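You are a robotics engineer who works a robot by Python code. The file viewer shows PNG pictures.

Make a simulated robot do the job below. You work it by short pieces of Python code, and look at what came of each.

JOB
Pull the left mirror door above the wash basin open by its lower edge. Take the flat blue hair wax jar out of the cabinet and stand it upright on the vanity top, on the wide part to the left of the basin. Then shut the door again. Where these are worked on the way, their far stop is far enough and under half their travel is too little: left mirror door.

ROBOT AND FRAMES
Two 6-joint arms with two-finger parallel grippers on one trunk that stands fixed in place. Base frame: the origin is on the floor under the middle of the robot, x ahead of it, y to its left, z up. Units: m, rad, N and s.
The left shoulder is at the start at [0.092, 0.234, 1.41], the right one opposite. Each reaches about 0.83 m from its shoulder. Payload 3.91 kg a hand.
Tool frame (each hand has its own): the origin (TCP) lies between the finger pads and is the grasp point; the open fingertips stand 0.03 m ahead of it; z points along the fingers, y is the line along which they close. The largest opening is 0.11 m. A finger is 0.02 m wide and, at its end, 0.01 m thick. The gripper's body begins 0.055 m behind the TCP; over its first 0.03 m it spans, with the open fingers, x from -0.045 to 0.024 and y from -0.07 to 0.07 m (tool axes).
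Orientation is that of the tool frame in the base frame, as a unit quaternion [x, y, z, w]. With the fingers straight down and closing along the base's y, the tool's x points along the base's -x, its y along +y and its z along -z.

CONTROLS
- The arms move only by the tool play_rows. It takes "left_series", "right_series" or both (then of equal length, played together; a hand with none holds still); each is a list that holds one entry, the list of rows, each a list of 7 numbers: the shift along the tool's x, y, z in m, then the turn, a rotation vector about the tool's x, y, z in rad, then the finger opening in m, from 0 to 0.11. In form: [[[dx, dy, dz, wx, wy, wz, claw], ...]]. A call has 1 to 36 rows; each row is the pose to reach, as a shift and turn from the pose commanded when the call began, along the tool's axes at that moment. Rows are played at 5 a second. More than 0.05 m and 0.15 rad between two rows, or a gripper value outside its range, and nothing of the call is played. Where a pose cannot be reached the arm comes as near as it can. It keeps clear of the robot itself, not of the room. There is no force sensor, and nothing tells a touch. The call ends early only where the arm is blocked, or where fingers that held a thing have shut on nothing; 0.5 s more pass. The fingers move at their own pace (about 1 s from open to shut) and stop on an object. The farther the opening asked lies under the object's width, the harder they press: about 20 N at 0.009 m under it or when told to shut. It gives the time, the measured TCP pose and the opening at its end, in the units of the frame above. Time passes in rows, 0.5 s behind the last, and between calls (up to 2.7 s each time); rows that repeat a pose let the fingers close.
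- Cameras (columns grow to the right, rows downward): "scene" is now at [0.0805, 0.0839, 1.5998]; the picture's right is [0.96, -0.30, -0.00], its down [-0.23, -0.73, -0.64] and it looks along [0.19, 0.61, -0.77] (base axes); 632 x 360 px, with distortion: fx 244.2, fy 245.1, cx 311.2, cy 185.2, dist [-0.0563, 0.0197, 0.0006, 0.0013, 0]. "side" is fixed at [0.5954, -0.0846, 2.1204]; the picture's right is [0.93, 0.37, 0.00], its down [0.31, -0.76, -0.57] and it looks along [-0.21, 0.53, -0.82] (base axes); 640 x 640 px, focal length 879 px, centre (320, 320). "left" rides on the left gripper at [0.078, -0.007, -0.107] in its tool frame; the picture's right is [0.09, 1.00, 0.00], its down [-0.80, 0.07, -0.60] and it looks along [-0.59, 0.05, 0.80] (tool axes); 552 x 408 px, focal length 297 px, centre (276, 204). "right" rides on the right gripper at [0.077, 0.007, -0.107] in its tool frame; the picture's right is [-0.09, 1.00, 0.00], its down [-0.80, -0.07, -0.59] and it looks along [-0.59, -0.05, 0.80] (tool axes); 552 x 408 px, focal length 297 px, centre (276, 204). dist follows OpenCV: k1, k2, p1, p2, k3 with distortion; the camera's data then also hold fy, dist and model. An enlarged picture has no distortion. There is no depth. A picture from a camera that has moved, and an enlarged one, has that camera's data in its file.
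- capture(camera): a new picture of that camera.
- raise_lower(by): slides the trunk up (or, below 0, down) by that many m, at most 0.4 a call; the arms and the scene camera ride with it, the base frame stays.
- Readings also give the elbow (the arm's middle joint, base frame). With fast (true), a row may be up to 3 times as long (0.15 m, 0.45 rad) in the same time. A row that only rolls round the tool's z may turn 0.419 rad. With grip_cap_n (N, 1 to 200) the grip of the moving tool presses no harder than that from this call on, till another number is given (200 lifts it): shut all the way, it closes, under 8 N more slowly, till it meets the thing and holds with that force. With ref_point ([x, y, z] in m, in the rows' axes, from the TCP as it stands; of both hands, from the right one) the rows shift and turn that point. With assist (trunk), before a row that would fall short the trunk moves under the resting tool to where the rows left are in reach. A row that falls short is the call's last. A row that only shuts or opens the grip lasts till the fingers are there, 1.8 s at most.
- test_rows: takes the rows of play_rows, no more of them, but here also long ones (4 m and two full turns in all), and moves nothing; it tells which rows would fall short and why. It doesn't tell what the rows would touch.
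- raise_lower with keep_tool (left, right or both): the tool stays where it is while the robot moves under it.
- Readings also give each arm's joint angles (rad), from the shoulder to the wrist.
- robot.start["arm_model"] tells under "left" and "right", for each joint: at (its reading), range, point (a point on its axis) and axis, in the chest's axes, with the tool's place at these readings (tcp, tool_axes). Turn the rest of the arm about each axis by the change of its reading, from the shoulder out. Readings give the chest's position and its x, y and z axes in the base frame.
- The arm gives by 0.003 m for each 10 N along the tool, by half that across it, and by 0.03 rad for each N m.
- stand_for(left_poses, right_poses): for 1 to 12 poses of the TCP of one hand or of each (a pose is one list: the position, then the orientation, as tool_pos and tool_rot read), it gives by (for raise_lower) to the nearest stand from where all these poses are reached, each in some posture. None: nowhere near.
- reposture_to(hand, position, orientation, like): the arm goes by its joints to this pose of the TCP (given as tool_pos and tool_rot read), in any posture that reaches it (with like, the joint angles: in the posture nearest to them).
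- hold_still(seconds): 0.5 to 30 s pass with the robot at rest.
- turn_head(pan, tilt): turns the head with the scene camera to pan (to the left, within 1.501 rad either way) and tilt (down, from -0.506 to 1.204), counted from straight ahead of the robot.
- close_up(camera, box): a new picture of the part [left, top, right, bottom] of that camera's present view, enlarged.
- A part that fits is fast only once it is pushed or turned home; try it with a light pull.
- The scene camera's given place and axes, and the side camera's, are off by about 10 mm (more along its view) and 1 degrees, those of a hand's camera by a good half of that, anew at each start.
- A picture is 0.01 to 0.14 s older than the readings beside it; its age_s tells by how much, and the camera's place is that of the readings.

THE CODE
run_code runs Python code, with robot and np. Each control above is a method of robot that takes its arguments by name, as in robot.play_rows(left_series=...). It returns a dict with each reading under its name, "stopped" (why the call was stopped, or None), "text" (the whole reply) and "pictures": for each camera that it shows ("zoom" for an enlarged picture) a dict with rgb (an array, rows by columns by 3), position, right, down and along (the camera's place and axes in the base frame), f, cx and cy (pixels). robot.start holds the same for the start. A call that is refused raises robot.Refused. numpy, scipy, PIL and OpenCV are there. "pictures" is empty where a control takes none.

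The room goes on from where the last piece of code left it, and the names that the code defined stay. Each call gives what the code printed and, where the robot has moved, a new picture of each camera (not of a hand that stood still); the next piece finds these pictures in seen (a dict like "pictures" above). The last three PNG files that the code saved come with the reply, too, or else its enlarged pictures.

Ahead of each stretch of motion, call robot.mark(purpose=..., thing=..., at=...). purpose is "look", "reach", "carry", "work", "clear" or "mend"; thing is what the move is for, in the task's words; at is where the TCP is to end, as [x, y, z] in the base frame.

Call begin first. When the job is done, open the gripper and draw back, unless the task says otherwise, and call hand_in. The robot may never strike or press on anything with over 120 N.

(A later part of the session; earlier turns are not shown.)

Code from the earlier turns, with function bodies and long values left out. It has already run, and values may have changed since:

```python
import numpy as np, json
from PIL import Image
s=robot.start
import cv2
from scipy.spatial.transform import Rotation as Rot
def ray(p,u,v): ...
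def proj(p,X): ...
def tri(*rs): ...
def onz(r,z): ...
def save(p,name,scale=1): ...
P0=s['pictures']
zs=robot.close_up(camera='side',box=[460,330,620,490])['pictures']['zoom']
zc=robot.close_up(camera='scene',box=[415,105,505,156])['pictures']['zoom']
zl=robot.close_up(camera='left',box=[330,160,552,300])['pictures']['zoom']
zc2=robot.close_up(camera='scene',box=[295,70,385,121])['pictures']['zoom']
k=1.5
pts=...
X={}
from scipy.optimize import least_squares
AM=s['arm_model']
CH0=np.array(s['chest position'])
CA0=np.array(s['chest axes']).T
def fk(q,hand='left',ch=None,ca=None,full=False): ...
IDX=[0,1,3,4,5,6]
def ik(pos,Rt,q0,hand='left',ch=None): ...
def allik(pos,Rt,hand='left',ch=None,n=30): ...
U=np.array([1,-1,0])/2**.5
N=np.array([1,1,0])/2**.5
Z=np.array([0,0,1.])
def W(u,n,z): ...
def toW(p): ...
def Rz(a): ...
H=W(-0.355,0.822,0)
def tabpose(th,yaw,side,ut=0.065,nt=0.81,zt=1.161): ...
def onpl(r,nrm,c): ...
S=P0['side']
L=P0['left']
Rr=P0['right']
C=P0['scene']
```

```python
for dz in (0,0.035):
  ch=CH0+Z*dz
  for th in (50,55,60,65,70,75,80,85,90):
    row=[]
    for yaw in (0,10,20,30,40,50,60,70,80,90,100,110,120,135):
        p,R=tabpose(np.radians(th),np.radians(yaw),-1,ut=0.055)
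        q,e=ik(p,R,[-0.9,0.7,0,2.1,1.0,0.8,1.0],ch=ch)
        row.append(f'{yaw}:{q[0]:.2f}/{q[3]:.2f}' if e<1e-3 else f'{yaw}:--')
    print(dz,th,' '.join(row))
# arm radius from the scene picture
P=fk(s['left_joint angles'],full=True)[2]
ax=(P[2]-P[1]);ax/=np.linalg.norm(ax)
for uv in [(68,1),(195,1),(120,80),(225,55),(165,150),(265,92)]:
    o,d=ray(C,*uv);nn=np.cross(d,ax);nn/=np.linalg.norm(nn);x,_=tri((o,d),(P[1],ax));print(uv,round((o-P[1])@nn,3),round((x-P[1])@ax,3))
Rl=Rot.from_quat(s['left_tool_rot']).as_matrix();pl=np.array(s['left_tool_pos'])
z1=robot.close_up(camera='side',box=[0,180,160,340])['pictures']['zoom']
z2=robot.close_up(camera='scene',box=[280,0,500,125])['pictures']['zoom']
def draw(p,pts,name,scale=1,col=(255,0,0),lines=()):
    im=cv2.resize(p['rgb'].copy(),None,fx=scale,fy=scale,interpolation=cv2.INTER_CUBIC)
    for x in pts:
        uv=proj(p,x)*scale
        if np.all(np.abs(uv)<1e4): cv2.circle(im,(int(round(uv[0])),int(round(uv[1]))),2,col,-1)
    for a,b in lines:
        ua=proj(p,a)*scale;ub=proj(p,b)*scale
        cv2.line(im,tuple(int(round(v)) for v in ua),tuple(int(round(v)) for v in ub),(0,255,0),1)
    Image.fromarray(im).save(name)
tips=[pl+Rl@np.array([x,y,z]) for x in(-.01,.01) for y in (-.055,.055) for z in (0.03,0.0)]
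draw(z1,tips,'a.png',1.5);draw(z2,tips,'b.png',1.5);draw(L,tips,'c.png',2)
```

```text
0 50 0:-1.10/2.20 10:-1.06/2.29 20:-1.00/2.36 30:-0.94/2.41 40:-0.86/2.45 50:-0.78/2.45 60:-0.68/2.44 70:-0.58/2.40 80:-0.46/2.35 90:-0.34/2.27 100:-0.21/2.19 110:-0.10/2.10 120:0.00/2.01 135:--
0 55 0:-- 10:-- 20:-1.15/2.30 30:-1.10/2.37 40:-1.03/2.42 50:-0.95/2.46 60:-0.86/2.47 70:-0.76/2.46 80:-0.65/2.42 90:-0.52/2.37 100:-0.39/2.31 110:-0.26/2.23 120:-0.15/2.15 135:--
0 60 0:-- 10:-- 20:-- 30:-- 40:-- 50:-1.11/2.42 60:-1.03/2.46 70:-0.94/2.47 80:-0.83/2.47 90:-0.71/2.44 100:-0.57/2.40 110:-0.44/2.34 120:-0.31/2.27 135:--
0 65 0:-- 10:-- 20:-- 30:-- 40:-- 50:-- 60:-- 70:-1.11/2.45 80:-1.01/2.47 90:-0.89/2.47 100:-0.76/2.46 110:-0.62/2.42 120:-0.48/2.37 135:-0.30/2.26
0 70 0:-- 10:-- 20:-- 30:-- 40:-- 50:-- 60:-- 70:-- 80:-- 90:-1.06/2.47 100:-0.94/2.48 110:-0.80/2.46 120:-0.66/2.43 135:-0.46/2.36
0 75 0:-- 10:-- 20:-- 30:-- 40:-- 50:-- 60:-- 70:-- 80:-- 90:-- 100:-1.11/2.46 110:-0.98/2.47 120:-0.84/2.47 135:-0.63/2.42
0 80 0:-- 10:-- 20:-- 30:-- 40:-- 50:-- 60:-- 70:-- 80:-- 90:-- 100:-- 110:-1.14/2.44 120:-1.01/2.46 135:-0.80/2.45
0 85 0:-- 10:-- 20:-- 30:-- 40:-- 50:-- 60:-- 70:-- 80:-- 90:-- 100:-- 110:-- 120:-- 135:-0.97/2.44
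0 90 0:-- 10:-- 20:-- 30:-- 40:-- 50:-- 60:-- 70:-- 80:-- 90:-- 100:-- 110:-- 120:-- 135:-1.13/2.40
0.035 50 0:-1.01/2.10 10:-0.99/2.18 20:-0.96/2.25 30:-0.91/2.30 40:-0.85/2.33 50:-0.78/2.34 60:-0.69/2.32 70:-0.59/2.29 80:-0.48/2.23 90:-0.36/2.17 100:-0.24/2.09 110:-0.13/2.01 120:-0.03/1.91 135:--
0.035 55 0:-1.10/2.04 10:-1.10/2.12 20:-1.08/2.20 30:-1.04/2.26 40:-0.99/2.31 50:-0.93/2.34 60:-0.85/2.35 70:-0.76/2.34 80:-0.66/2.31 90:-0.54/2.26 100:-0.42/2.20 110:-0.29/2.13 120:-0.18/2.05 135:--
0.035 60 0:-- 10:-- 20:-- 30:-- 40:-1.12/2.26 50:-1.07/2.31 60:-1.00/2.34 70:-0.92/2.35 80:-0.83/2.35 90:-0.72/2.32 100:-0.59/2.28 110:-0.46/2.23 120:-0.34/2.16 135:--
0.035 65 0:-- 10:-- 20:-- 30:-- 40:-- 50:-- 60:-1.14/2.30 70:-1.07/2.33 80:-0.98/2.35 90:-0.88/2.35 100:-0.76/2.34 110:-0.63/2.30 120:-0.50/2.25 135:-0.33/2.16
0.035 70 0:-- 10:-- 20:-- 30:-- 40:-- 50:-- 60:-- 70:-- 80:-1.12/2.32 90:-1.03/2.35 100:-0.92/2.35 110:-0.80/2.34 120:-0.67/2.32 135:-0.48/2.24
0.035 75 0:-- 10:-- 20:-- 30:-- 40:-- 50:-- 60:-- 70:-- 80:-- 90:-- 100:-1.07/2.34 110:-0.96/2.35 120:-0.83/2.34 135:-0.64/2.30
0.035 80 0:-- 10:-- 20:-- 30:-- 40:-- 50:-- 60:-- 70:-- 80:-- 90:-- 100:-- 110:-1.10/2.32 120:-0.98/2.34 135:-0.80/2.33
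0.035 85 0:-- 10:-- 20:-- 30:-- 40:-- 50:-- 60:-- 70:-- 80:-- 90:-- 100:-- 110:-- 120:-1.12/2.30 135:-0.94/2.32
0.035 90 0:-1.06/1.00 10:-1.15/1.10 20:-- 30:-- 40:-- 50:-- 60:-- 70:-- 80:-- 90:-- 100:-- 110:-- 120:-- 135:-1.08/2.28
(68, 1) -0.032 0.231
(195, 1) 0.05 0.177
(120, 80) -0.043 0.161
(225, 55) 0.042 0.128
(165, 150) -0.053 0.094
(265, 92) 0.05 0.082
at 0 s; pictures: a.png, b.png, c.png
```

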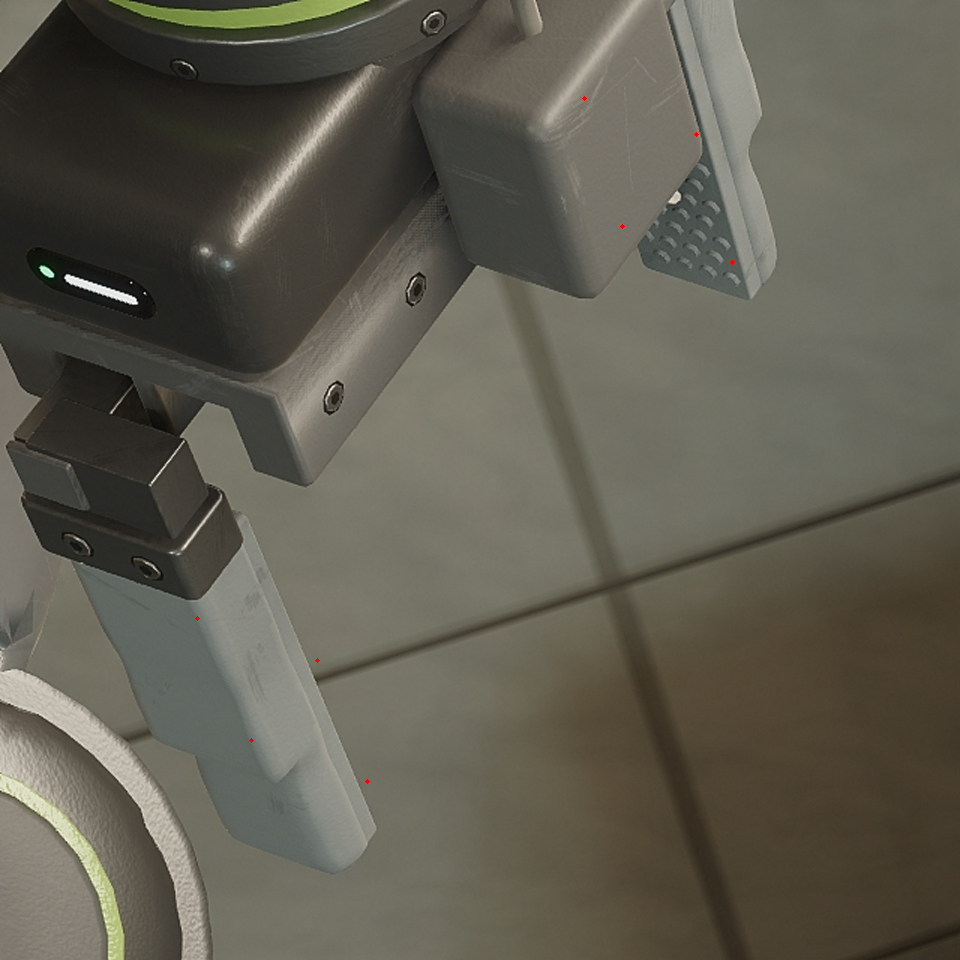

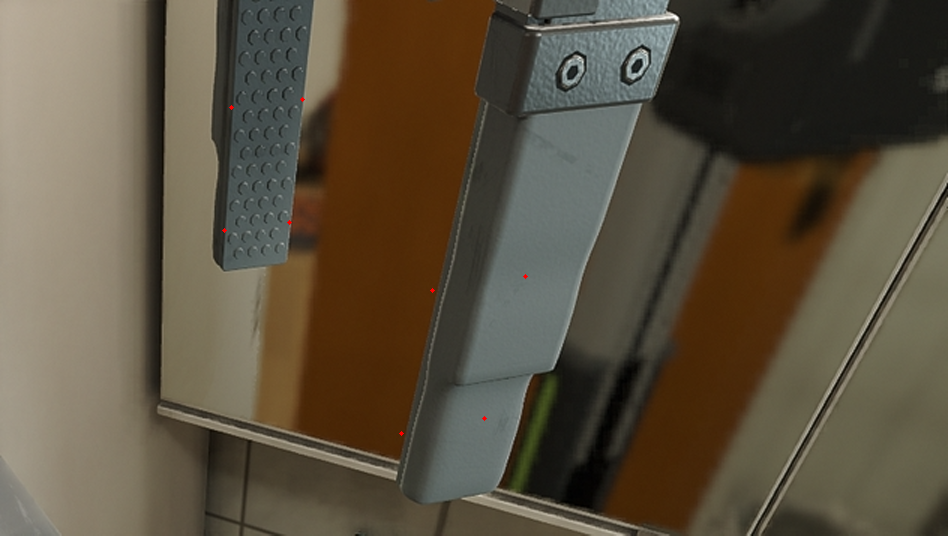

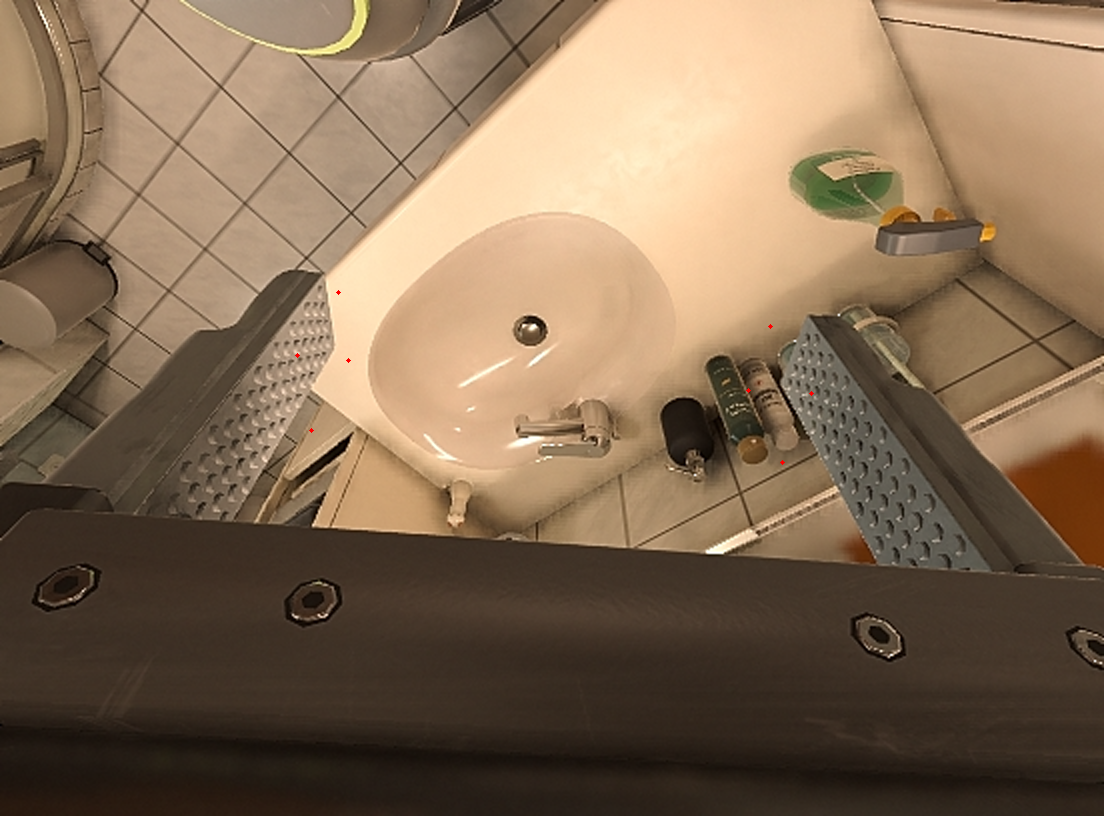

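```python
def zoom(cam,box): 
    p=robot.close_up(camera=cam,box=[int(b) for b in box])['pictures']['zoom'];p['cam']=cam;return p
for c in P0:P0[c]['cam']=c
for p,c in((zs,'side'),(z1,'side'),(zc,'scene'),(zc2,'scene'),(z2,'scene'),(zl,'left')):p['cam']=c
def grid(p,name,scale=1.5,step=50):
    im=cv2.resize(p['rgb'].copy(),None,fx=scale,fy=scale,interpolation=cv2.INTER_CUBIC)
    Image.fromarray(im).save(name)
l1=zoom('left',[372,0,552,140]); l2=zoom('left',[200,130,400,278]); c1=zoom('scene',[300,85,480,190])
save(l1,'a.png',2);save(l2,'b.png',2);save(c1,'c.png',2)
```

```text
at 0 s; pictures: a.png, b.png, c.png
```

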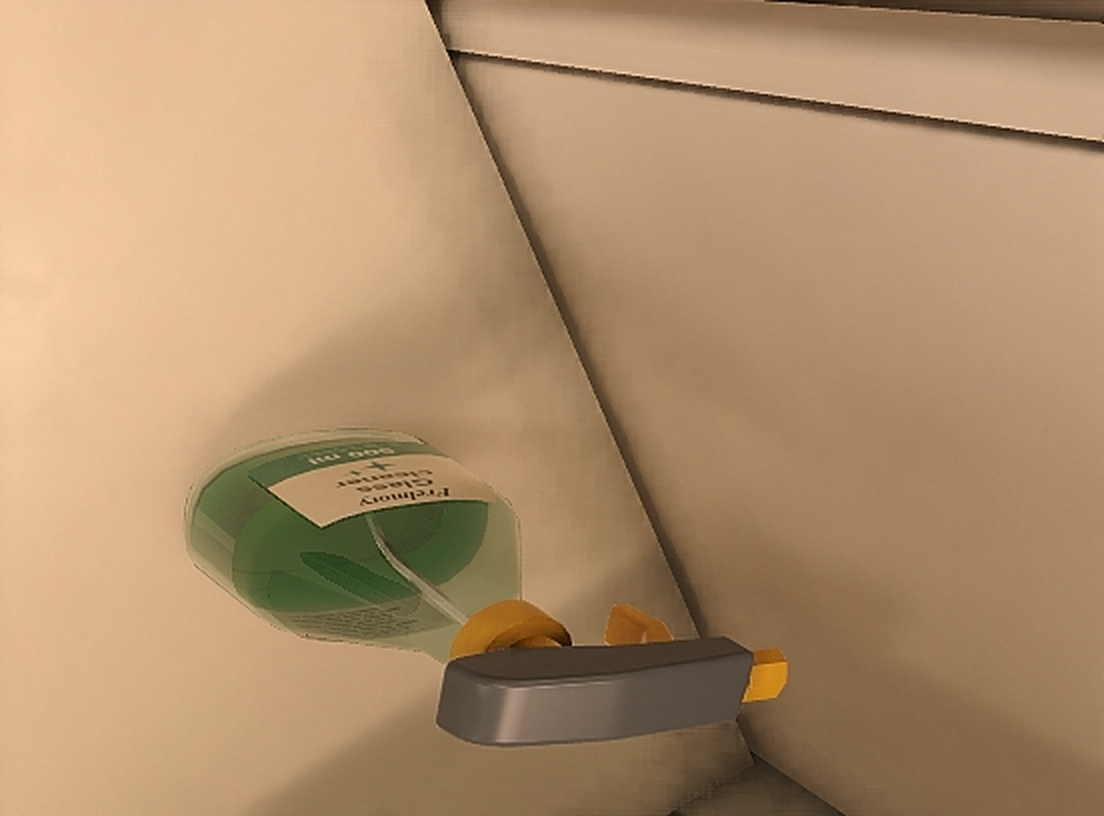

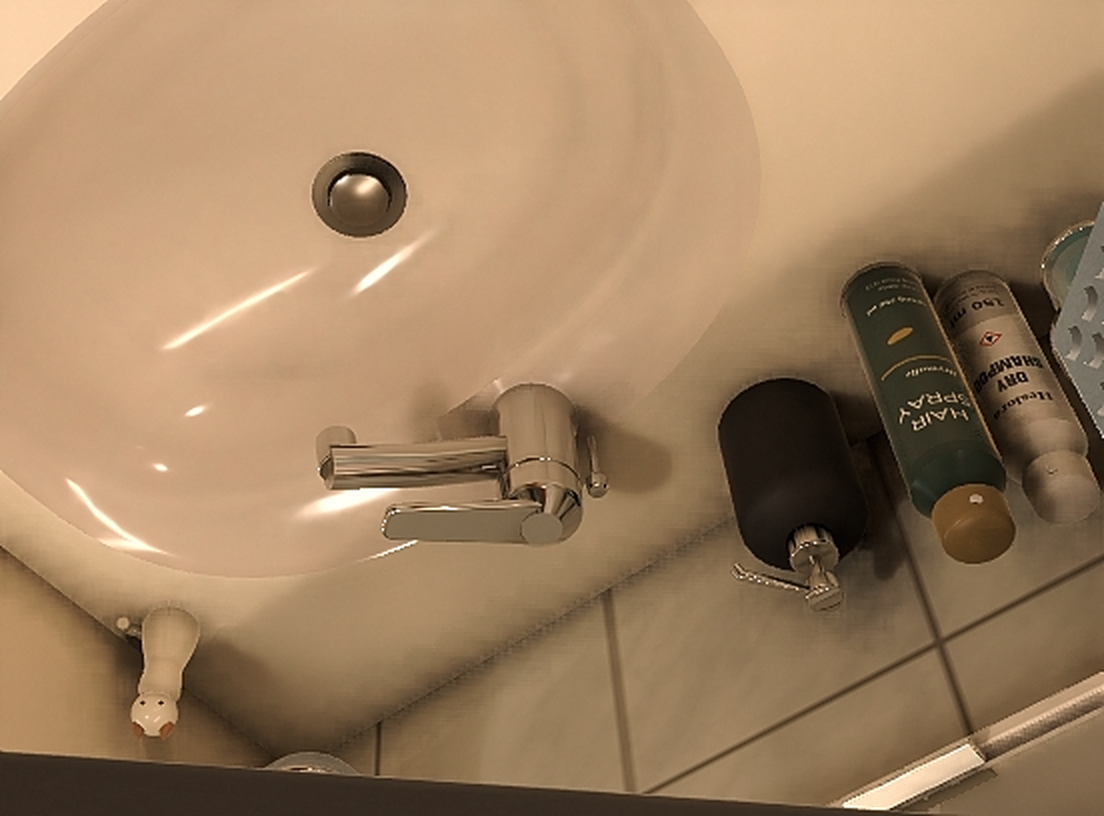

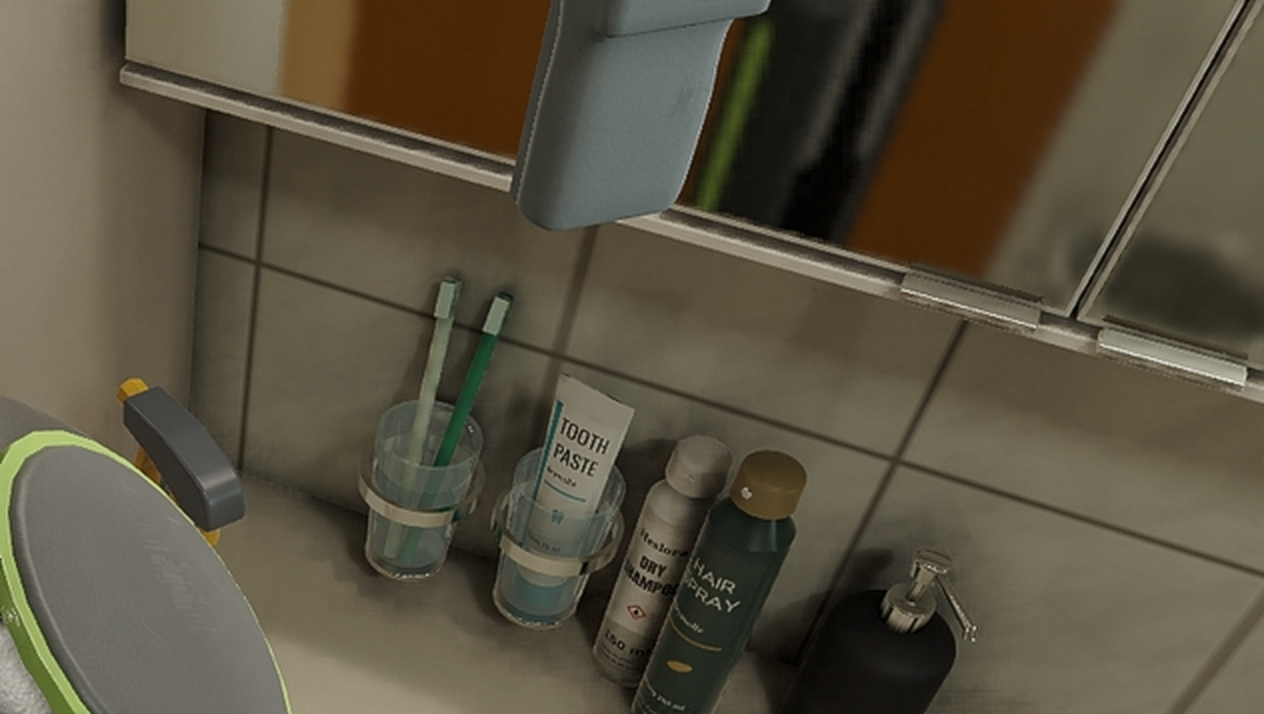

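```python
s1=zoom('side',[220,150,460,390]); s2=zoom('side',[440,440,640,640]); c2=zoom('scene',[410,180,600,290])
save(s1,'a.png',1.5);save(s2,'b.png',1.5);save(c2,'c.png',2)
```

```text
at 0 s; pictures: a.png, b.png, c.png
```

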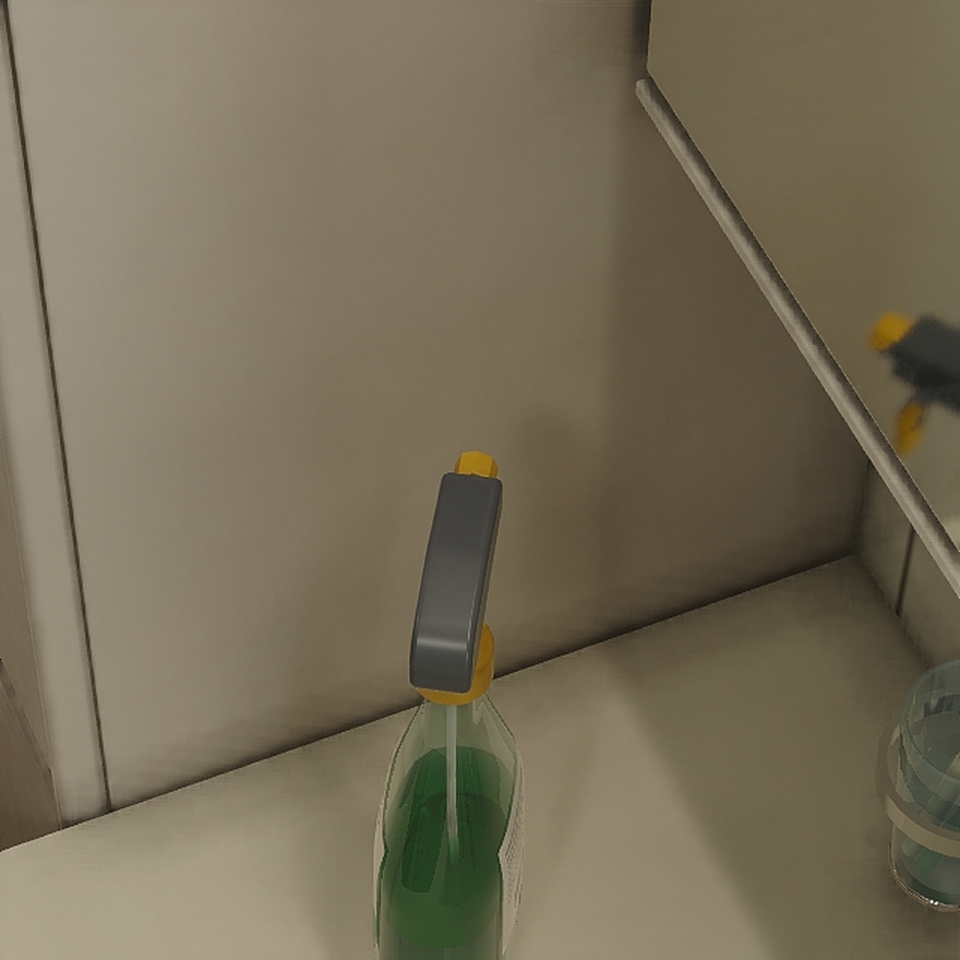

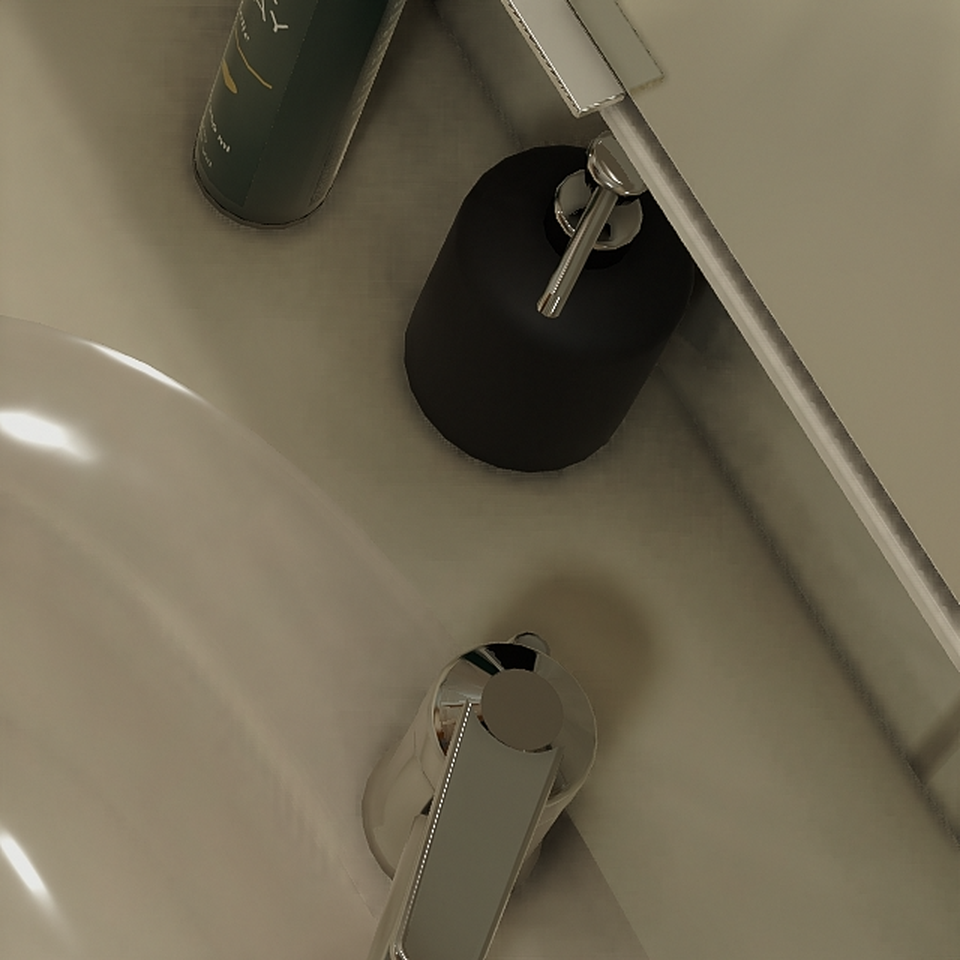

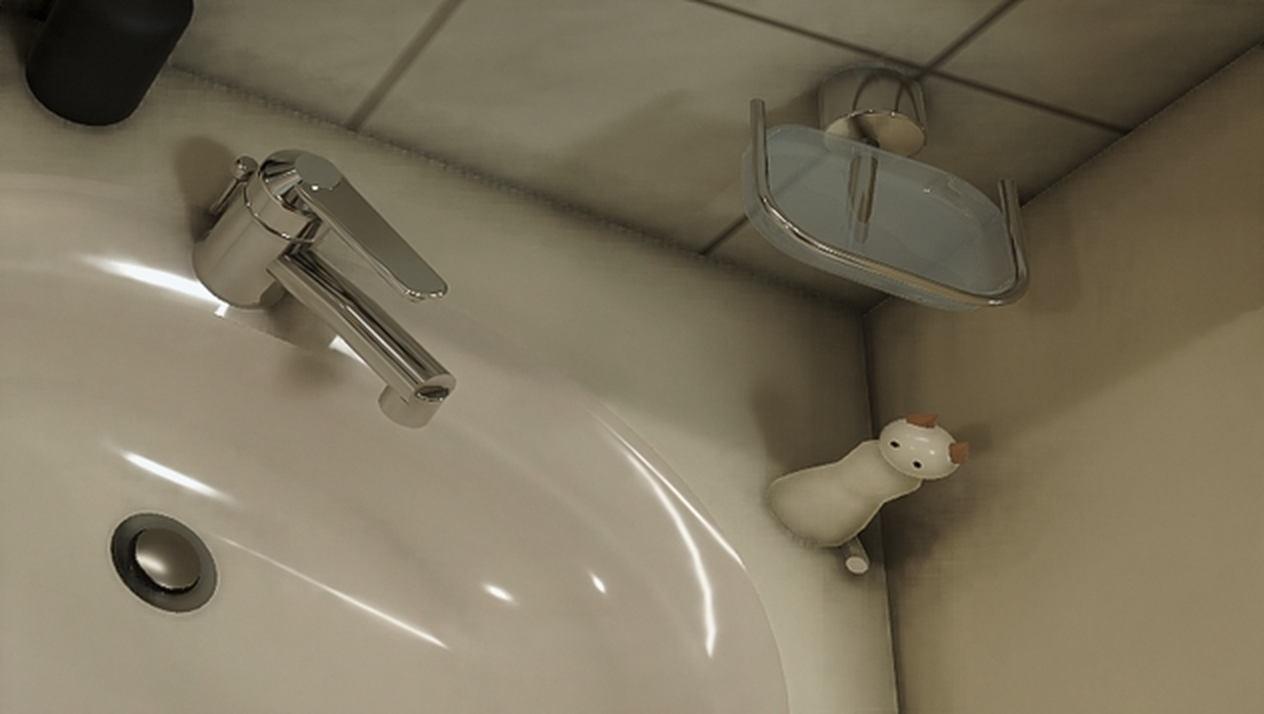

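```python
OBS=[]  # (pic,u,v,spec,sigma_px)
INIT={}
_cnt=[0]
def free(v):
    _cnt[0]+=1;n=f'_f{_cnt[0]}';INIT[n]=v;return n
def ob(p,u,v,spec,k=1,sig=1.0): OBS.append((p,u/k,v/k,spec,max(sig,p['f']*0.0006*sig)))
def pt(name,u,n,z):
    for a,b in zip('unz',(u,n,z)): INIT.setdefault(name+'_'+a,b)
    return (name+'_u',name+'_n',name+'_z')
INIT.update(psi=0.,tipz=0.03,tipw=0.009,tabuL=0.03,tabuR=0.09,rtuL=0.115,rtuR=0.175,tabn=0.805,tabz=1.162,doorn=0.818,doorz=1.163,dooruL=-0.358,dooruR=0.1,
  vanz=0.78,tallu=-0.37,gapn=0.58,talln=0.555,walln=0.96,tilez=0.96,t0u=-0.32,t1u=-0.12,t2u=0.08,t3u=0.28,t4u=0.48,vanfn=0.365)
def tip(pos,R,w,sx,sy): return ('tool',np.array(pos),np.array(R),w,sx,sy)
w0=0.11
T=lambda sx,sy: tip(pl,Rl,w0,sx,sy)
# finger pad tip corners
ob(L,323,274,T(1,-1),2);ob(L,334,350,T(-1,-1),2);ob(L,808,316,T(1,1),2);ob(L,782,386,T(-1,1),2)
ob(z1,749,299,T(-1,1),1.5,2);ob(z1,643,264,T(1,1),1.5,2);ob(z1,377,829,T(-1,-1),1.5,2)
ob(z2,223,270,T(1,1),1.5,1.5);ob(z2,287,262,T(-1,1),1.5,1.5);ob(z2,398,482,T(1,-1),1.5,2)
# tabs
ob(zs,171,174,('tabuL','tabn','tabz'));ob(zc,166,236,('tabuL','tabn','tabz'),1.5,1.5);ob(l2,971,743,('tabuL','tabn','tabz'),2)
ob(zs,262,314,('tabuR','tabn','tabz'));ob(zc,374,289,('tabuR','tabn','tabz'),1.5,1.5)
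ob(zs,210,158,('tabuL','doorn','tabz'));ob(zc,176,212,('tabuL','doorn','tabz'),1.5,1.5);ob(l2,984,762,('tabuL','doorn','tabz'),2)
ob(zs,300,299,('tabuR','doorn','tabz'));ob(zc,379,266,('tabuR','doorn','tabz'),1.5,1.5)
ob(zs,304,381,('rtuL','tabn','tabz'));ob(zc,466,319,('rtuL','tabn','tabz'),1.5,1.5)
ob(zs,402,533,('rtuR','tabn','tabz'));ob(zc,686,376,('rtuR','tabn','tabz'),1.5,1.5)
ob(zs,316,319,('dooruR','doorn','doorz'),1,2);ob(zc,420,277,('dooruR','doorn','doorz'),1.5,1.5)
ob(s1,648,72,('dooruL','doorn','doorz'),1.5,1.5);ob(zc2,225,233,('dooruL','doorn','doorz'),1.5,1.5)
ob(S,786,3,('dooruL','doorn',free(1.4)),2);ob(z2,164,3,('dooruL','doorn',free(1.4)),1.5)
ob(z2,944,179,('dooruR','doorn',free(1.4)),1.5);ob(S,1276,338,('dooruR','doorn',free(1.4)),2)
p_=pt('tap',0.2,0.85,0.9);ob(s2,522,710,p_,1.5);ob(l2,542,528,p_,2);ob(c2,318,172,p_,2)
p_=pt('soapsp',0.16,0.89,0.92);ob(s2,547,314,p_,1.5,2);ob(l2,737,571,p_,2,1.5);ob(c1,971,636,p_,2,1.5)
p_=pt('soaptop',0.12,0.92,0.93);ob(s2,620,160,p_,1.5,2);ob(l2,826,599,p_,2,1.5);ob(c1,933,558,p_,2,1.5)
p_=pt('drain',0.25,0.68,0.65);ob(l2,360,194,p_,2);ob(c2,163,562,p_,2)
p_=pt('eye1',0.53,0.8,0.85);ob(l2,161,702,p_,2);ob(c2,895,444,p_,2)
p_=pt('eye2',0.53,0.8,0.85);ob(l2,143,702,p_,2);ob(c2,917,464,p_,2)
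p_=pt('tail',0.53,0.8,0.8);ob(l2,123,624,p_,2);ob(c2,856,565,p_,2)
p_=pt('dot',0.0,0.86,0.98);ob(l2,976,498,p_,2);ob(c1,747,492,p_,2)
p_=pt('diam',0.0,0.86,0.85);ob(l2,990,339,p_,2);ob(c1,638,611,p_,2)
p_=pt('noz',-0.3,0.74,1.02);ob(l2,750,679,p_,2,2);ob(s1,473,476,p_,1.5,2);ob(c1,142,394,p_,2,2)
ob(l2,940,641,('t2u','walln','tilez'),2);ob(c1,894,460,('t2u','walln','tilez'),2)
ob(zl,700,83,('t0u','walln','tilez'),1.5);ob(c1,259,262,('t0u','walln','tilez'),2);ob(c1,560,356,('t1u','walln','tilez'),2);ob(c2,922,72,('t4u','walln','tilez'),2)
ob(s1,899,616,('t0u','walln','vanz'),1.5,2);ob(c1,240,470,('t0u','walln','vanz'),2,2)
ob(l2,607,590,('t3u','walln','vanz'),2,1.5);ob(c2,352,128,('t3u','walln','vanz'),2,1.5);ob(s2,915,770,('t3u','walln','vanz'),1.5,3)
ob(l2,379,722,('t4u','walln','vanz'),2,1.5);ob(c2,703,253,('t4u','walln','vanz'),2,1.5)
ob(s1,109,811,('tallu','gapn','vanz'),1.5,2);ob(l1,449,50,('tallu','gapn','vanz'),2,2)
ob(s1,856,554,('tallu','walln','vanz'),1.5,2);ob(l1,753,760,('tallu','walln','vanz'),2,3)
ob(S,404,3,('tallu','gapn',free(1.5)),2);ob(l1,1100,141,('tallu','gapn',free(1.)),2)
ob(s1,62,826,('tallu','talln','vanz'),1.5,3)
def corr(p,v):
    c=p['cam'];B=np.c_[p['right'],p['down'],p['along']]
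    t=np.array([v.get(f'{c}_t{i}',0) for i in range(3)]);w=np.array([v.get(f'{c}_w{i}',0) for i in range(3)])
    B2=B@Rot.from_rotvec(w).as_matrix();q=dict(p);q['position']=p['position']+B@t
    q['right'],q['down'],q['along']=B2.T;return q
for c in('left','side','scene'):
    for i in range(3): INIT[f'{c}_t{i}']=0.;INIT[f'{c}_w{i}']=0.
def X3(spec,v):
    if spec[0]=='tool':
        _,pos,R,w,sx,sy=spec;return pos+R@np.array([sx*v['tipw'],sy*w/2,v['tipz']])
    return Rz(v['psi'])@W(*[v[a] if isinstance(a,str) else a for a in spec])
def solve(show=True):
    global V
    names=list(INIT)
    def res(x):
        v=dict(zip(names,x));r=[];cache={}
        for p,u,vv,spec,sg in OBS:
            if id(p) not in cache: cache[id(p)]=corr(p,v)
            r+=list((proj(cache[id(p)],X3(spec,v))-[u,vv])/sg)
        for c,k in(('left',.6),('side',1),('scene',1)):
            r+=[v[f'{c}_t0']/(.007*k),v[f'{c}_t1']/(.007*k),v[f'{c}_t2']/(.017*k)]+[v[f'{c}_w{i}']/(.012*k) for i in range(3)]
        r+=[(v['tipz']-0.03)/0.001,(v['tipw']-0.0095)/0.001]
        return np.array(r)
    o=least_squares(res,[INIT[n] for n in names],loss='soft_l1',f_scale=2,x_scale=0.01)
    V=dict(zip(names,o.x));INIT.update(V)
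    sd=np.sqrt(np.diag(np.linalg.pinv(o.jac.T@o.jac)))
    if show: print('; '.join(f'{n}={V[n]:.4f}±{e:.4f}' for n,e in zip(names,sd) if n[0]!='_'))
    r=o.fun[:2*len(OBS)].reshape(-1,2);print('rms',np.sqrt((r**2).mean()))
    for i in np.where(np.abs(r).max(1)>2)[0]: print(i,OBS[i][0]['cam'],OBS[i][3][0],r[i].round(1))
solve()
```

```text
psi=-0.0028±0.0038; tipz=0.0300±0.0010; tipw=0.0097±0.0002; tabuL=0.0233±0.0027; tabuR=0.0785±0.0029; rtuL=0.1031±0.0030; rtuR=0.1580±0.0033; tabn=0.7972±0.0041; tabz=1.1801±0.0043; doorn=0.8104±0.0041; doorz=1.1805±0.0043; dooruL=-0.3608±0.0038; dooruR=0.0885±0.0028; vanz=0.7983±0.0094; tallu=-0.3760±0.0045; gapn=0.5734±0.0026; talln=0.5533±0.0038; walln=0.9511±0.0062; tilez=0.9770±0.0074; t0u=-0.3354±0.0046; t1u=-0.1337±0.0036; t2u=0.0640±0.0035; t3u=0.2638±0.0050; t4u=0.4627±0.0065; vanfn=0.2569±0.0000; tap_u=0.2196±0.0041; tap_n=0.8137±0.0045; tap_z=0.8929±0.0077; soapsp_u=0.1313±0.0037; soapsp_n=0.8634±0.0053; soapsp_z=0.9484±0.0075; soaptop_u=0.1011±0.0036; soaptop_n=0.9040±0.0057; soaptop_z=0.9579±0.0075; drain_u=0.2459±0.0053; drain_n=0.6745±0.0057; drain_z=0.6648±0.0137; eye1_u=0.4999±0.0082; eye1_n=0.7849±0.0070; eye1_z=0.8797±0.0104; eye2_u=0.5086±0.0083; eye2_n=0.7776±0.0069; eye2_z=0.8797±0.0104; tail_u=0.5291±0.0089; tail_n=0.7643±0.0071; tail_z=0.8044±0.0119; dot_u=-0.0036±0.0031; dot_n=0.8484±0.0069; dot_z=1.0072±0.0080; diam_u=-0.0365±0.0033; diam_n=0.8826±0.0082; diam_z=0.8642±0.0109; noz_u=0.0017±0.0034; noz_n=0.5792±0.0025; noz_z=1.3183±0.0062; left_t0=-0.0019±0.0005; left_w0=0.0033±0.0025; left_t1=0.0010±0.0007; left_w1=-0.0038±0.0029; left_t2=0.0172±0.0010; left_w2=-0.0031±0.0027; side_t0=-0.0027±0.0029; side_w0=0.0091±0.0028; side_t1=0.0003±0.0023; side_w1=-0.0028±0.0028; side_t2=0.0097±0.0071; side_w2=-0.0010±0.0032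; scene_t0=0.0037±0.0011; scene_w0=0.0083±0.0032; scene_t1=-0.0080±0.0014; scene_w1=-0.0092±0.0028; scene_t2=-0.0010±0.0022; scene_w2=-0.0058±0.0030
rms 16.09907109278239
53 left noz_u [ 3.5 -4.8]
54 side noz_u [-0.8 82.2]
55 scene noz_u [178.  -29.9]
at 0 s; pictures: none, as the robot has not moved
```

```python
o=OBS[53];OBS[53]=(l1,)+o[1:]
INIT.update(noz_u=-0.3,noz_n=0.74,noz_z=1.02)
solve()
def sdbox(p,lo,hi):
    d=np.maximum(np.array(lo)-p,p-np.array(hi));return np.linalg.norm(np.maximum(d,0),axis=-1)+np.minimum(d.max(-1),0)
BOX={'tall':([-0.7,0.553,0],[-0.372,0.96,2.2]),'handle':([-0.43,0.515,1.30],[-0.39,0.56,1.44]),
 'mirror':([-0.37,0.80,1.16],[0.6,0.96,2.0]),'vanity':([-0.38,0.36,0],[0.56,0.96,0.80]),'lwall':([-1,0,0],[-0.68,1,2.5]),
 'spray':([-0.33,0.66,0.8],[-0.20,0.76,1.05]),'tap':([0.19,0.70,0.8],[0.34,0.85,0.92]),'back':([-0.3,0.83,0.8],[0.15,0.96,1.04])}
def spheres(q,ch=None,w=0.11):
    pos,R,P=fk(q,ch=ch,full=True);C_=[];r=[];nm=[]
    for t in np.linspace(0.2,0.9,5): C_.append(P[1]+t*(P[3]-P[1]));r.append(0.052);nm.append('upper')
    C_.append(P[3]);r.append(0.055);nm.append('elbow')
    for t in np.linspace(0.2,0.8,4): C_.append(P[3]+t*(P[5]-P[3]));r.append(0.048);nm.append('fore')
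    C_.append(P[5]);r.append(0.052);nm.append('wrist')
    for l,rr,n_ in [((0,0,-.14),.04,'flange'),((0,.04,-.095),.032,'body'),((0,-.04,-.095),.032,'body'),((0,0,-.085),.03,'body'),((-.025,0,-.095),.028,'body'),((.078,-.007,-.107),.03,'cam')]+[((0,sy*(w/2+.006),z),.012,'finger') for sy in(1,-1) for z in(-.06,-.04,-.02,0,.02)]:
        C_.append(pos+R@np.array(l));r.append(rr);nm.append(n_)
    return np.array(C_),np.array(r),nm
def clear(q,ch=None,w=0.11,th=None,skip=(),top=2):
    c,r,nm=spheres(q,ch,w);cw=toW(c);out=[]
    for b,(lo,hi) in BOX.items():
        if b in skip: continue
        d=sdbox(cw,lo,hi)-r;i=d.argmin();out.append((round(float(d[i]),3),b,nm[i]))
    if th is not None:
        cd=toW((c-H)@Rz(th).T+H);d=sdbox(cd,[V['dooruL'],V['doorn'],V['doorz']],[V['dooruR'],V['doorn']+0.02,2.0])-r
        i=d.argmin();out.append((round(float(d[i]),3),'door',nm[i]))
    return sorted(out)[:top]
def Rh(yaw,side=1):
    zz=Rz(np.radians(yaw))@N; yy=Z*side; return np.c_[np.cross(yy,zz),yy,zz]
q0=np.array(s['left_joint angles'])
for tgt,yaw in [(W(0.10,0.69,1.18),30),(W(0.07,0.64,1.22),30),(W(0.0,0.62,1.30),30),(W(-0.05,0.62,1.35),30)]:
    q1,e=ik(tgt,Rh(yaw),[0.4,0.3,0,1.5,-1.2,-1.3,-0.2]);print(toW(tgt),q1,e)
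    a=fk(q0)[0];d=(tgt-a)/np.linalg.norm(tgt-a)
    for t in np.linspace(0,1,11):
        q=q0+t*(q1-q0);p,R,P=fk(q,full=True)
        print('  ',round(t,1),toW(p).round(2),'dev',round(np.linalg.norm(np.cross(p-a,d)),2),'elb',toW(P[3]).round(2),clear(q))
```

```text
psi=-0.0030±0.0038; tipz=0.0300±0.0010; tipw=0.0097±0.0002; tabuL=0.0229±0.0027; tabuR=0.0779±0.0029; rtuL=0.1025±0.0030; rtuR=0.1572±0.0032; tabn=0.7969±0.0040; tabz=1.1807±0.0042; doorn=0.8101±0.0041; doorz=1.1809±0.0042; dooruL=-0.3610±0.0038; dooruR=0.0879±0.0028; vanz=0.7998±0.0093; tallu=-0.3759±0.0044; gapn=0.5733±0.0025; talln=0.5532±0.0038; walln=0.9505±0.0061; tilez=0.9781±0.0072; t0u=-0.3354±0.0045; t1u=-0.1340±0.0036; t2u=0.0634±0.0035; t3u=0.2629±0.0049; t4u=0.4613±0.0064; vanfn=0.3379±0.0000; tap_u=0.2188±0.0041; tap_n=0.8133±0.0045; tap_z=0.8940±0.0076; soapsp_u=0.1306±0.0036; soapsp_n=0.8629±0.0052; soapsp_z=0.9494±0.0073; soaptop_u=0.1005±0.0035; soaptop_n=0.9035±0.0056; soaptop_z=0.9589±0.0073; drain_u=0.2448±0.0052; drain_n=0.6740±0.0056; drain_z=0.6670±0.0135; eye1_u=0.4979±0.0080; eye1_n=0.7838±0.0070; eye1_z=0.8817±0.0103; eye2_u=0.5066±0.0081; eye2_n=0.7765±0.0069; eye2_z=0.8817±0.0103; tail_u=0.5270±0.0087; tail_n=0.7633±0.0070; tail_z=0.8066±0.0117; dot_u=-0.0041±0.0031; dot_n=0.8475±0.0068; dot_z=1.0084±0.0079; diam_u=-0.0369±0.0033; diam_n=0.8818±0.0082; diam_z=0.8657±0.0108; noz_u=-0.3018±0.0039; noz_n=0.7162±0.0040; noz_z=1.0547±0.0064; left_t0=-0.0020±0.0005; left_w0=0.0032±0.0025; left_t1=0.0010±0.0007; left_w1=-0.0034±0.0029; left_t2=0.0172±0.0010; left_w2=-0.0027±0.0027; side_t0=-0.0029±0.0029; side_w0=0.0093±0.0028; side_t1=0.0001±0.0022; side_w1=-0.0028±0.0028; side_t2=0.0108±0.0069; side_w2=-0.0011±0.0032; scene_t0=0.0037±0.0011; scene_w0=0.0089±0.0032; scene_t1=-0.0080±0.0013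; scene_w1=-0.0092±0.0028; scene_t2=-0.0004±0.0021; scene_w2=-0.0061±0.0030
rms 0.4856093518520668
[0.1  0.69 1.18] [ 0.3797  0.0915  0.      1.59   -1.399  -1.4215 -0.3911] 7.550123938690274e-10
   0.0 [-0.08  0.36  1.51] dev 0.0 elb [-0.35  0.29  1.65] [(0.213, 'tall', 'elbow'), (0.25, 'handle', 'upper')]
   0.1 [-0.06  0.46  1.51] dev 0.07 elb [-0.36  0.36  1.61] [(0.136, 'tall', 'elbow'), (0.176, 'handle', 'elbow')]
   0.2 [-0.04  0.55  1.5 ] dev 0.13 elb [-0.34  0.43  1.56] [(0.069, 'tall', 'elbow'), (0.098, 'handle', 'elbow')]
   0.3 [-0.02  0.64  1.48] dev 0.18 elb [-0.32  0.49  1.5 ] [(0.028, 'tall', 'elbow'), (0.038, 'handle', 'elbow')]
   0.4 [-0.    0.72  1.46] dev 0.22 elb [-0.29  0.52  1.43] [(0.02, 'mirror', 'finger'), (0.029, 'tall', 'elbow')]
   0.5 [0.01 0.77 1.42] dev 0.23 elb [-0.26  0.54  1.35] [(-0.031, 'mirror', 'finger'), (0.063, 'tall', 'elbow')]
   0.6 [0.02 0.81 1.37] dev 0.22 elb [-0.21  0.54  1.28] [(-0.058, 'mirror', 'finger'), (0.107, 'tall', 'elbow')]
   0.7 [0.03 0.81 1.31] dev 0.19 elb [-0.16  0.51  1.21] [(-0.058, 'mirror', 'finger'), (0.157, 'tall', 'elbow')]
   0.8 [0.04 0.8  1.25] dev 0.14 elb [-0.11  0.47  1.16] [(-0.032, 'mirror', 'finger'), (0.141, 'back', 'finger')]
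   0.9 [0.06 0.75 1.21] dev 0.08 elb [-0.06  0.42  1.11] [(0.016, 'mirror', 'finger'), (0.109, 'back', 'finger')]
   1.0 [0.1  0.69 1.18] dev 0.0 elb [-0.02  0.35  1.09] [(0.081, 'mirror', 'finger'), (0.134, 'back', 'finger')]
[0.07 0.64 1.22] [ 0.2857  0.0287  0.      1.885  -1.4278 -1.4257 -0.5979] 1.4688661001535793e-12
   0.0 [-0.08  0.36  1.51] dev 0.0 elb [-0.35  0.29  1.65] [(0.213, 'tall', 'elbow'), (0.25, 'handle', 'upper')]
   0.1 [-0.07  0.45  1.5 ] dev 0.06 elb [-0.35  0.37  1.61] [(0.133, 'tall', 'elbow'), (0.174, 'handle', 'elbow')]
   0.2 [-0.04  0.54  1.48] dev 0.11 elb [-0.34  0.44  1.56] [(0.066, 'tall', 'elbow'), (0.095, 'handle', 'elbow')]
   0.3 [-0.01  0.62  1.46] dev 0.16 elb [-0.32  0.49  1.49] [(0.026, 'tall', 'elbow'), (0.034, 'handle', 'elbow')]
   0.4 [0.02 0.69 1.43] dev 0.18 elb [-0.29  0.52  1.42] [(0.03, 'tall', 'elbow'), (0.043, 'handle', 'elbow')]
   0.5 [0.04 0.73 1.4 ] dev 0.19 elb [-0.26  0.54  1.34] [(0.004, 'mirror', 'finger'), (0.063, 'tall', 'elbow')]
   0.6 [0.05 0.76 1.36] dev 0.18 elb [-0.21  0.53  1.26] [(-0.014, 'mirror', 'finger'), (0.106, 'tall', 'elbow')]
   0.7 [0.05 0.76 1.32] dev 0.16 elb [-0.17  0.5   1.19] [(-0.009, 'mirror', 'finger'), (0.156, 'tall', 'elbow')]
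   0.8 [0.06 0.74 1.27] dev 0.11 elb [-0.12  0.45  1.13] [(0.019, 'mirror', 'finger'), (0.177, 'back', 'finger')]
   0.9 [0.06 0.7  1.24] dev 0.06 elb [-0.07  0.39  1.09] [(0.068, 'mirror', 'finger'), (0.166, 'back', 'finger')]
   1.0 [0.07 0.64 1.22] dev 0.0 elb [-0.03  0.31  1.08] [(0.131, 'mirror', 'finger'), (0.198, 'back', 'finger')]
[0.   0.62 1.3 ] [ 0.2815  0.2113  0.      2.2321 -1.2439 -1.5896 -0.9104] 3.555371069793177e-10
   0.0 [-0.08  0.36  1.51] dev 0.0 elb [-0.35  0.29  1.65] [(0.213, 'tall', 'elbow'), (0.25, 'handle', 'upper')]
   0.1 [-0.07  0.44  1.49] dev 0.04 elb [-0.35  0.36  1.61] [(0.139, 'tall', 'elbow'), (0.18, 'handle', 'elbow')]
   0.2 [-0.05  0.52  1.47] dev 0.07 elb [-0.35  0.43  1.57] [(0.074, 'tall', 'elbow'), (0.106, 'handle', 'elbow')]
   0.3 [-0.02  0.59  1.45] dev 0.1 elb [-0.33  0.48  1.51] [(0.031, 'tall', 'elbow'), (0.044, 'handle', 'elbow')]
   0.4 [0.01 0.64 1.43] dev 0.12 elb [-0.3   0.52  1.44] [(0.024, 'tall', 'elbow'), (0.032, 'handle', 'elbow')]
   0.5 [0.03 0.68 1.41] dev 0.13 elb [-0.27  0.53  1.37] [(0.047, 'tall', 'elbow'), (0.058, 'mirror', 'finger')]
   0.6 [0.05 0.7  1.39] dev 0.13 elb [-0.24  0.53  1.29] [(0.045, 'mirror', 'finger'), (0.082, 'tall', 'elbow')]
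   0.7 [0.05 0.71 1.37] dev 0.12 elb [-0.2   0.51  1.22] [(0.047, 'mirror', 'finger'), (0.125, 'tall', 'elbow')]
   0.8 [0.04 0.7  1.35] dev 0.09 elb [-0.16  0.47  1.16] [(0.066, 'mirror', 'finger'), (0.167, 'spray', 'elbow')]
   0.9 [0.02 0.67 1.32] dev 0.05 elb [-0.11  0.42  1.11] [(0.101, 'mirror', 'finger'), (0.207, 'spray', 'elbow')]
   1.0 [0.   0.62 1.3 ] dev 0.0 elb [-0.07  0.36  1.08] [(0.151, 'mirror', 'finger'), (0.228, 'vanity', 'elbow')]
[-0.05  0.62  1.35] [ 0.3133  0.5114  0.      2.3876 -1.0307 -1.8487 -0.9959] 4.1871382657122067e-08
   0.0 [-0.08  0.36  1.51] dev 0.0 elb [-0.35  0.29  1.65] [(0.213, 'tall', 'elbow'), (0.25, 'handle', 'upper')]
   0.1 [-0.08  0.44  1.49] dev 0.02 elb [-0.35  0.35  1.62] [(0.148, 'tall', 'elbow'), (0.19, 'handle', 'elbow')]
   0.2 [-0.07  0.51  1.47] dev 0.05 elb [-0.35  0.41  1.58] [(0.089, 'tall', 'elbow'), (0.125, 'handle', 'elbow')]
   0.3 [-0.05  0.57  1.46] dev 0.06 elb [-0.34  0.46  1.53] [(0.045, 'tall', 'elbow'), (0.065, 'handle', 'elbow')]
   0.4 [-0.02  0.62  1.44] dev 0.08 elb [-0.32  0.5   1.47] [(0.022, 'tall', 'elbow'), (0.028, 'handle', 'elbow')]
   0.5 [-0.    0.66  1.43] dev 0.1 elb [-0.29  0.52  1.41] [(0.029, 'tall', 'elbow'), (0.041, 'handle', 'elbow')]
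   0.6 [0.01 0.68 1.42] dev 0.11 elb [-0.27  0.53  1.35] [(0.052, 'tall', 'elbow'), (0.068, 'handle', 'elbow')]
   0.7 [0.01 0.68 1.41] dev 0.1 elb [-0.24  0.53  1.28] [(0.072, 'mirror', 'finger'), (0.082, 'tall', 'elbow')]
   0.8 [-0.    0.68  1.4 ] dev 0.08 elb [-0.2   0.51  1.22] [(0.085, 'mirror', 'finger'), (0.118, 'tall', 'elbow')]
   0.9 [-0.02  0.66  1.38] dev 0.05 elb [-0.17  0.48  1.17] [(0.111, 'mirror', 'finger'), (0.161, 'tall', 'elbow')]
   1.0 [-0.05  0.62  1.35] dev 0.0 elb [-0.13  0.43  1.12] [(0.151, 'mirror', 'finger'), (0.193, 'spray', 'elbow')]
at 0 s; pictures: none, as the robot has not moved
```

```python
def quat(R): return [float(x) for x in Rot.from_matrix(R).as_quat()]
def fl(p): return [round(float(x),5) for x in p]
def upd(r,show=True):
    global ST
    ST=r
    if show:
        R=Rot.from_quat(r['left_tool_rot']).as_matrix()
        print('t',r['time_s'],'stopped',r['stopped'],'tcp',toW(r['left_tool_pos']),'z',toW(R[:,2]).round(3),'y',toW(R[:,1]).round(3),'w',r['left_width'],'q',r['left_joint angles'],'chest',r['chest position'])
    return r
tgt=W(0.0,0.60,1.29)
q1,e=ik(tgt,Rh(30),[0.4,0.3,0,1.5,-1.2,-1.3,-0.2]);print(q1,e)
print(min(clear(q0+t*(q1-q0)) for t in np.linspace(0,1,41)),min(clear(q0+t*(q1-q0),skip=('tall','handle')) for t in np.linspace(0,1,41)))
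robot.mark(purpose='look',thing='left mirror door',at=s['left_tool_pos'])
r=robot.turn_head(pan=1.0,tilt=0.52);print(r['text'])
```

```text
[ 0.2345  0.1189  0.      2.2672 -1.3132 -1.5277 -0.9168] 5.6569810275164e-10
[(0.022, 'tall', 'elbow'), (0.026, 'handle', 'elbow')] [(0.052, 'mirror', 'finger'), (0.191, 'spray', 'elbow')]
time_s: 1.2
left_tool_pos: [0.2006, 0.3078, 1.5134]
left_tool_rot: [0.0, 1.0, 0.0, -0.001]
left_width: 0.1099
left_joint angles: [0.771, 2.517, 0.0, 2.236, 2.752, -1.71, 0.559]
left_elbow: [-0.0494, 0.4492, 1.6437]
right_tool_pos: [0.6407, -0.2344, 1.1163]
right_tool_rot: [-0.001, 1.0, -0.001, -0.001]
right_width: 0.1102
right_joint angles: [0.859, 0.199, 0.0, 1.183, 0.241, -2.019, 0.145]
right_elbow: [0.3704, -0.2688, 1.2019]
trunk travel left (down, up): [-0.9, 0.04]
chest position: [0.0057, 0.0014, 1.4052]
chest axes: [[1.0, 0.0, -0.0031], [0.0, 1.0, -0.0008], [0.0031, 0.0008, 1.0]]
head pan, tilt: [1.0, 0.522]
at 1 s; pictures: scene, side
```

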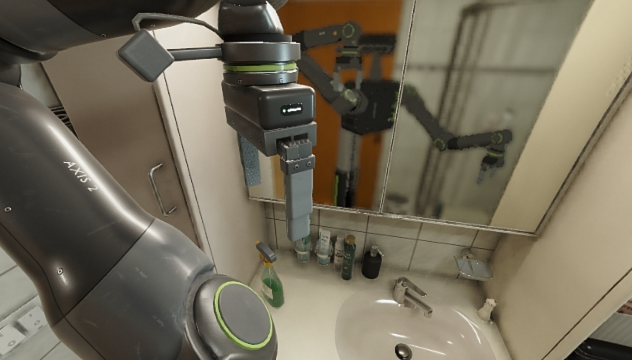

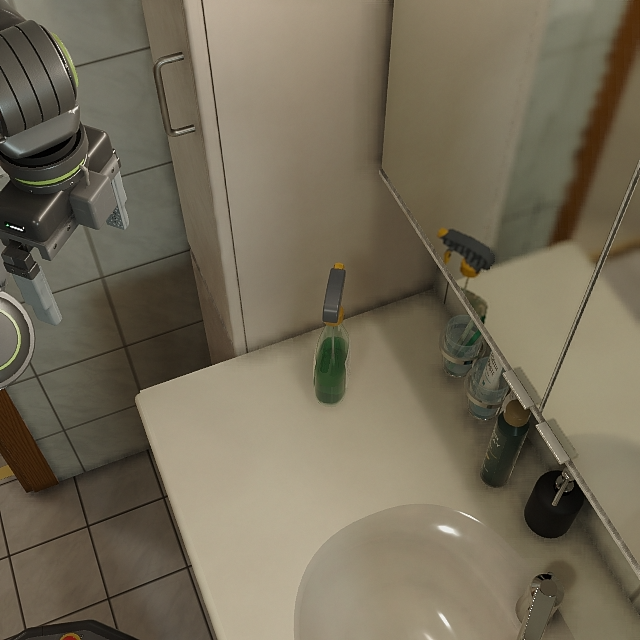

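```python
def cray(p,u,v,k=1): return ray(corr(p,V),u/k,v/k)
def tag():
    for c in seen: seen[c]['cam']=c
tag();C1=seen['scene']
for n,r_ in {'h top':[cray(C1,152,171),cray(S,318,128,2)],'h bot':[cray(C1,165,214),cray(S,343,266,2)],'h root':[cray(C1,162,164),cray(S,366,112,2)]}.items():
    x,e=tri(*r_);print(n,toW(x),e)
c3=zoom('scene',[0,0,320,182]);c4=zoom('scene',[260,0,540,200])
save(c3,'a.png',1.5);save(c4,'b.png',1.5)
print(proj(corr(C1,V),W(V['dooruR'],V['doorn'],V['doorz'])))
```

```text
h top [-0.4227  0.5228  1.4123] [0.0006, 0.0006]
h bot [-0.4292  0.5234  1.2952] [0.0019, 0.0019]
h root [-0.423   0.5542  1.4147] [0.0008, 0.0008]
[378.9192 212.9373]
at 1 s; pictures: a.png, b.png
```

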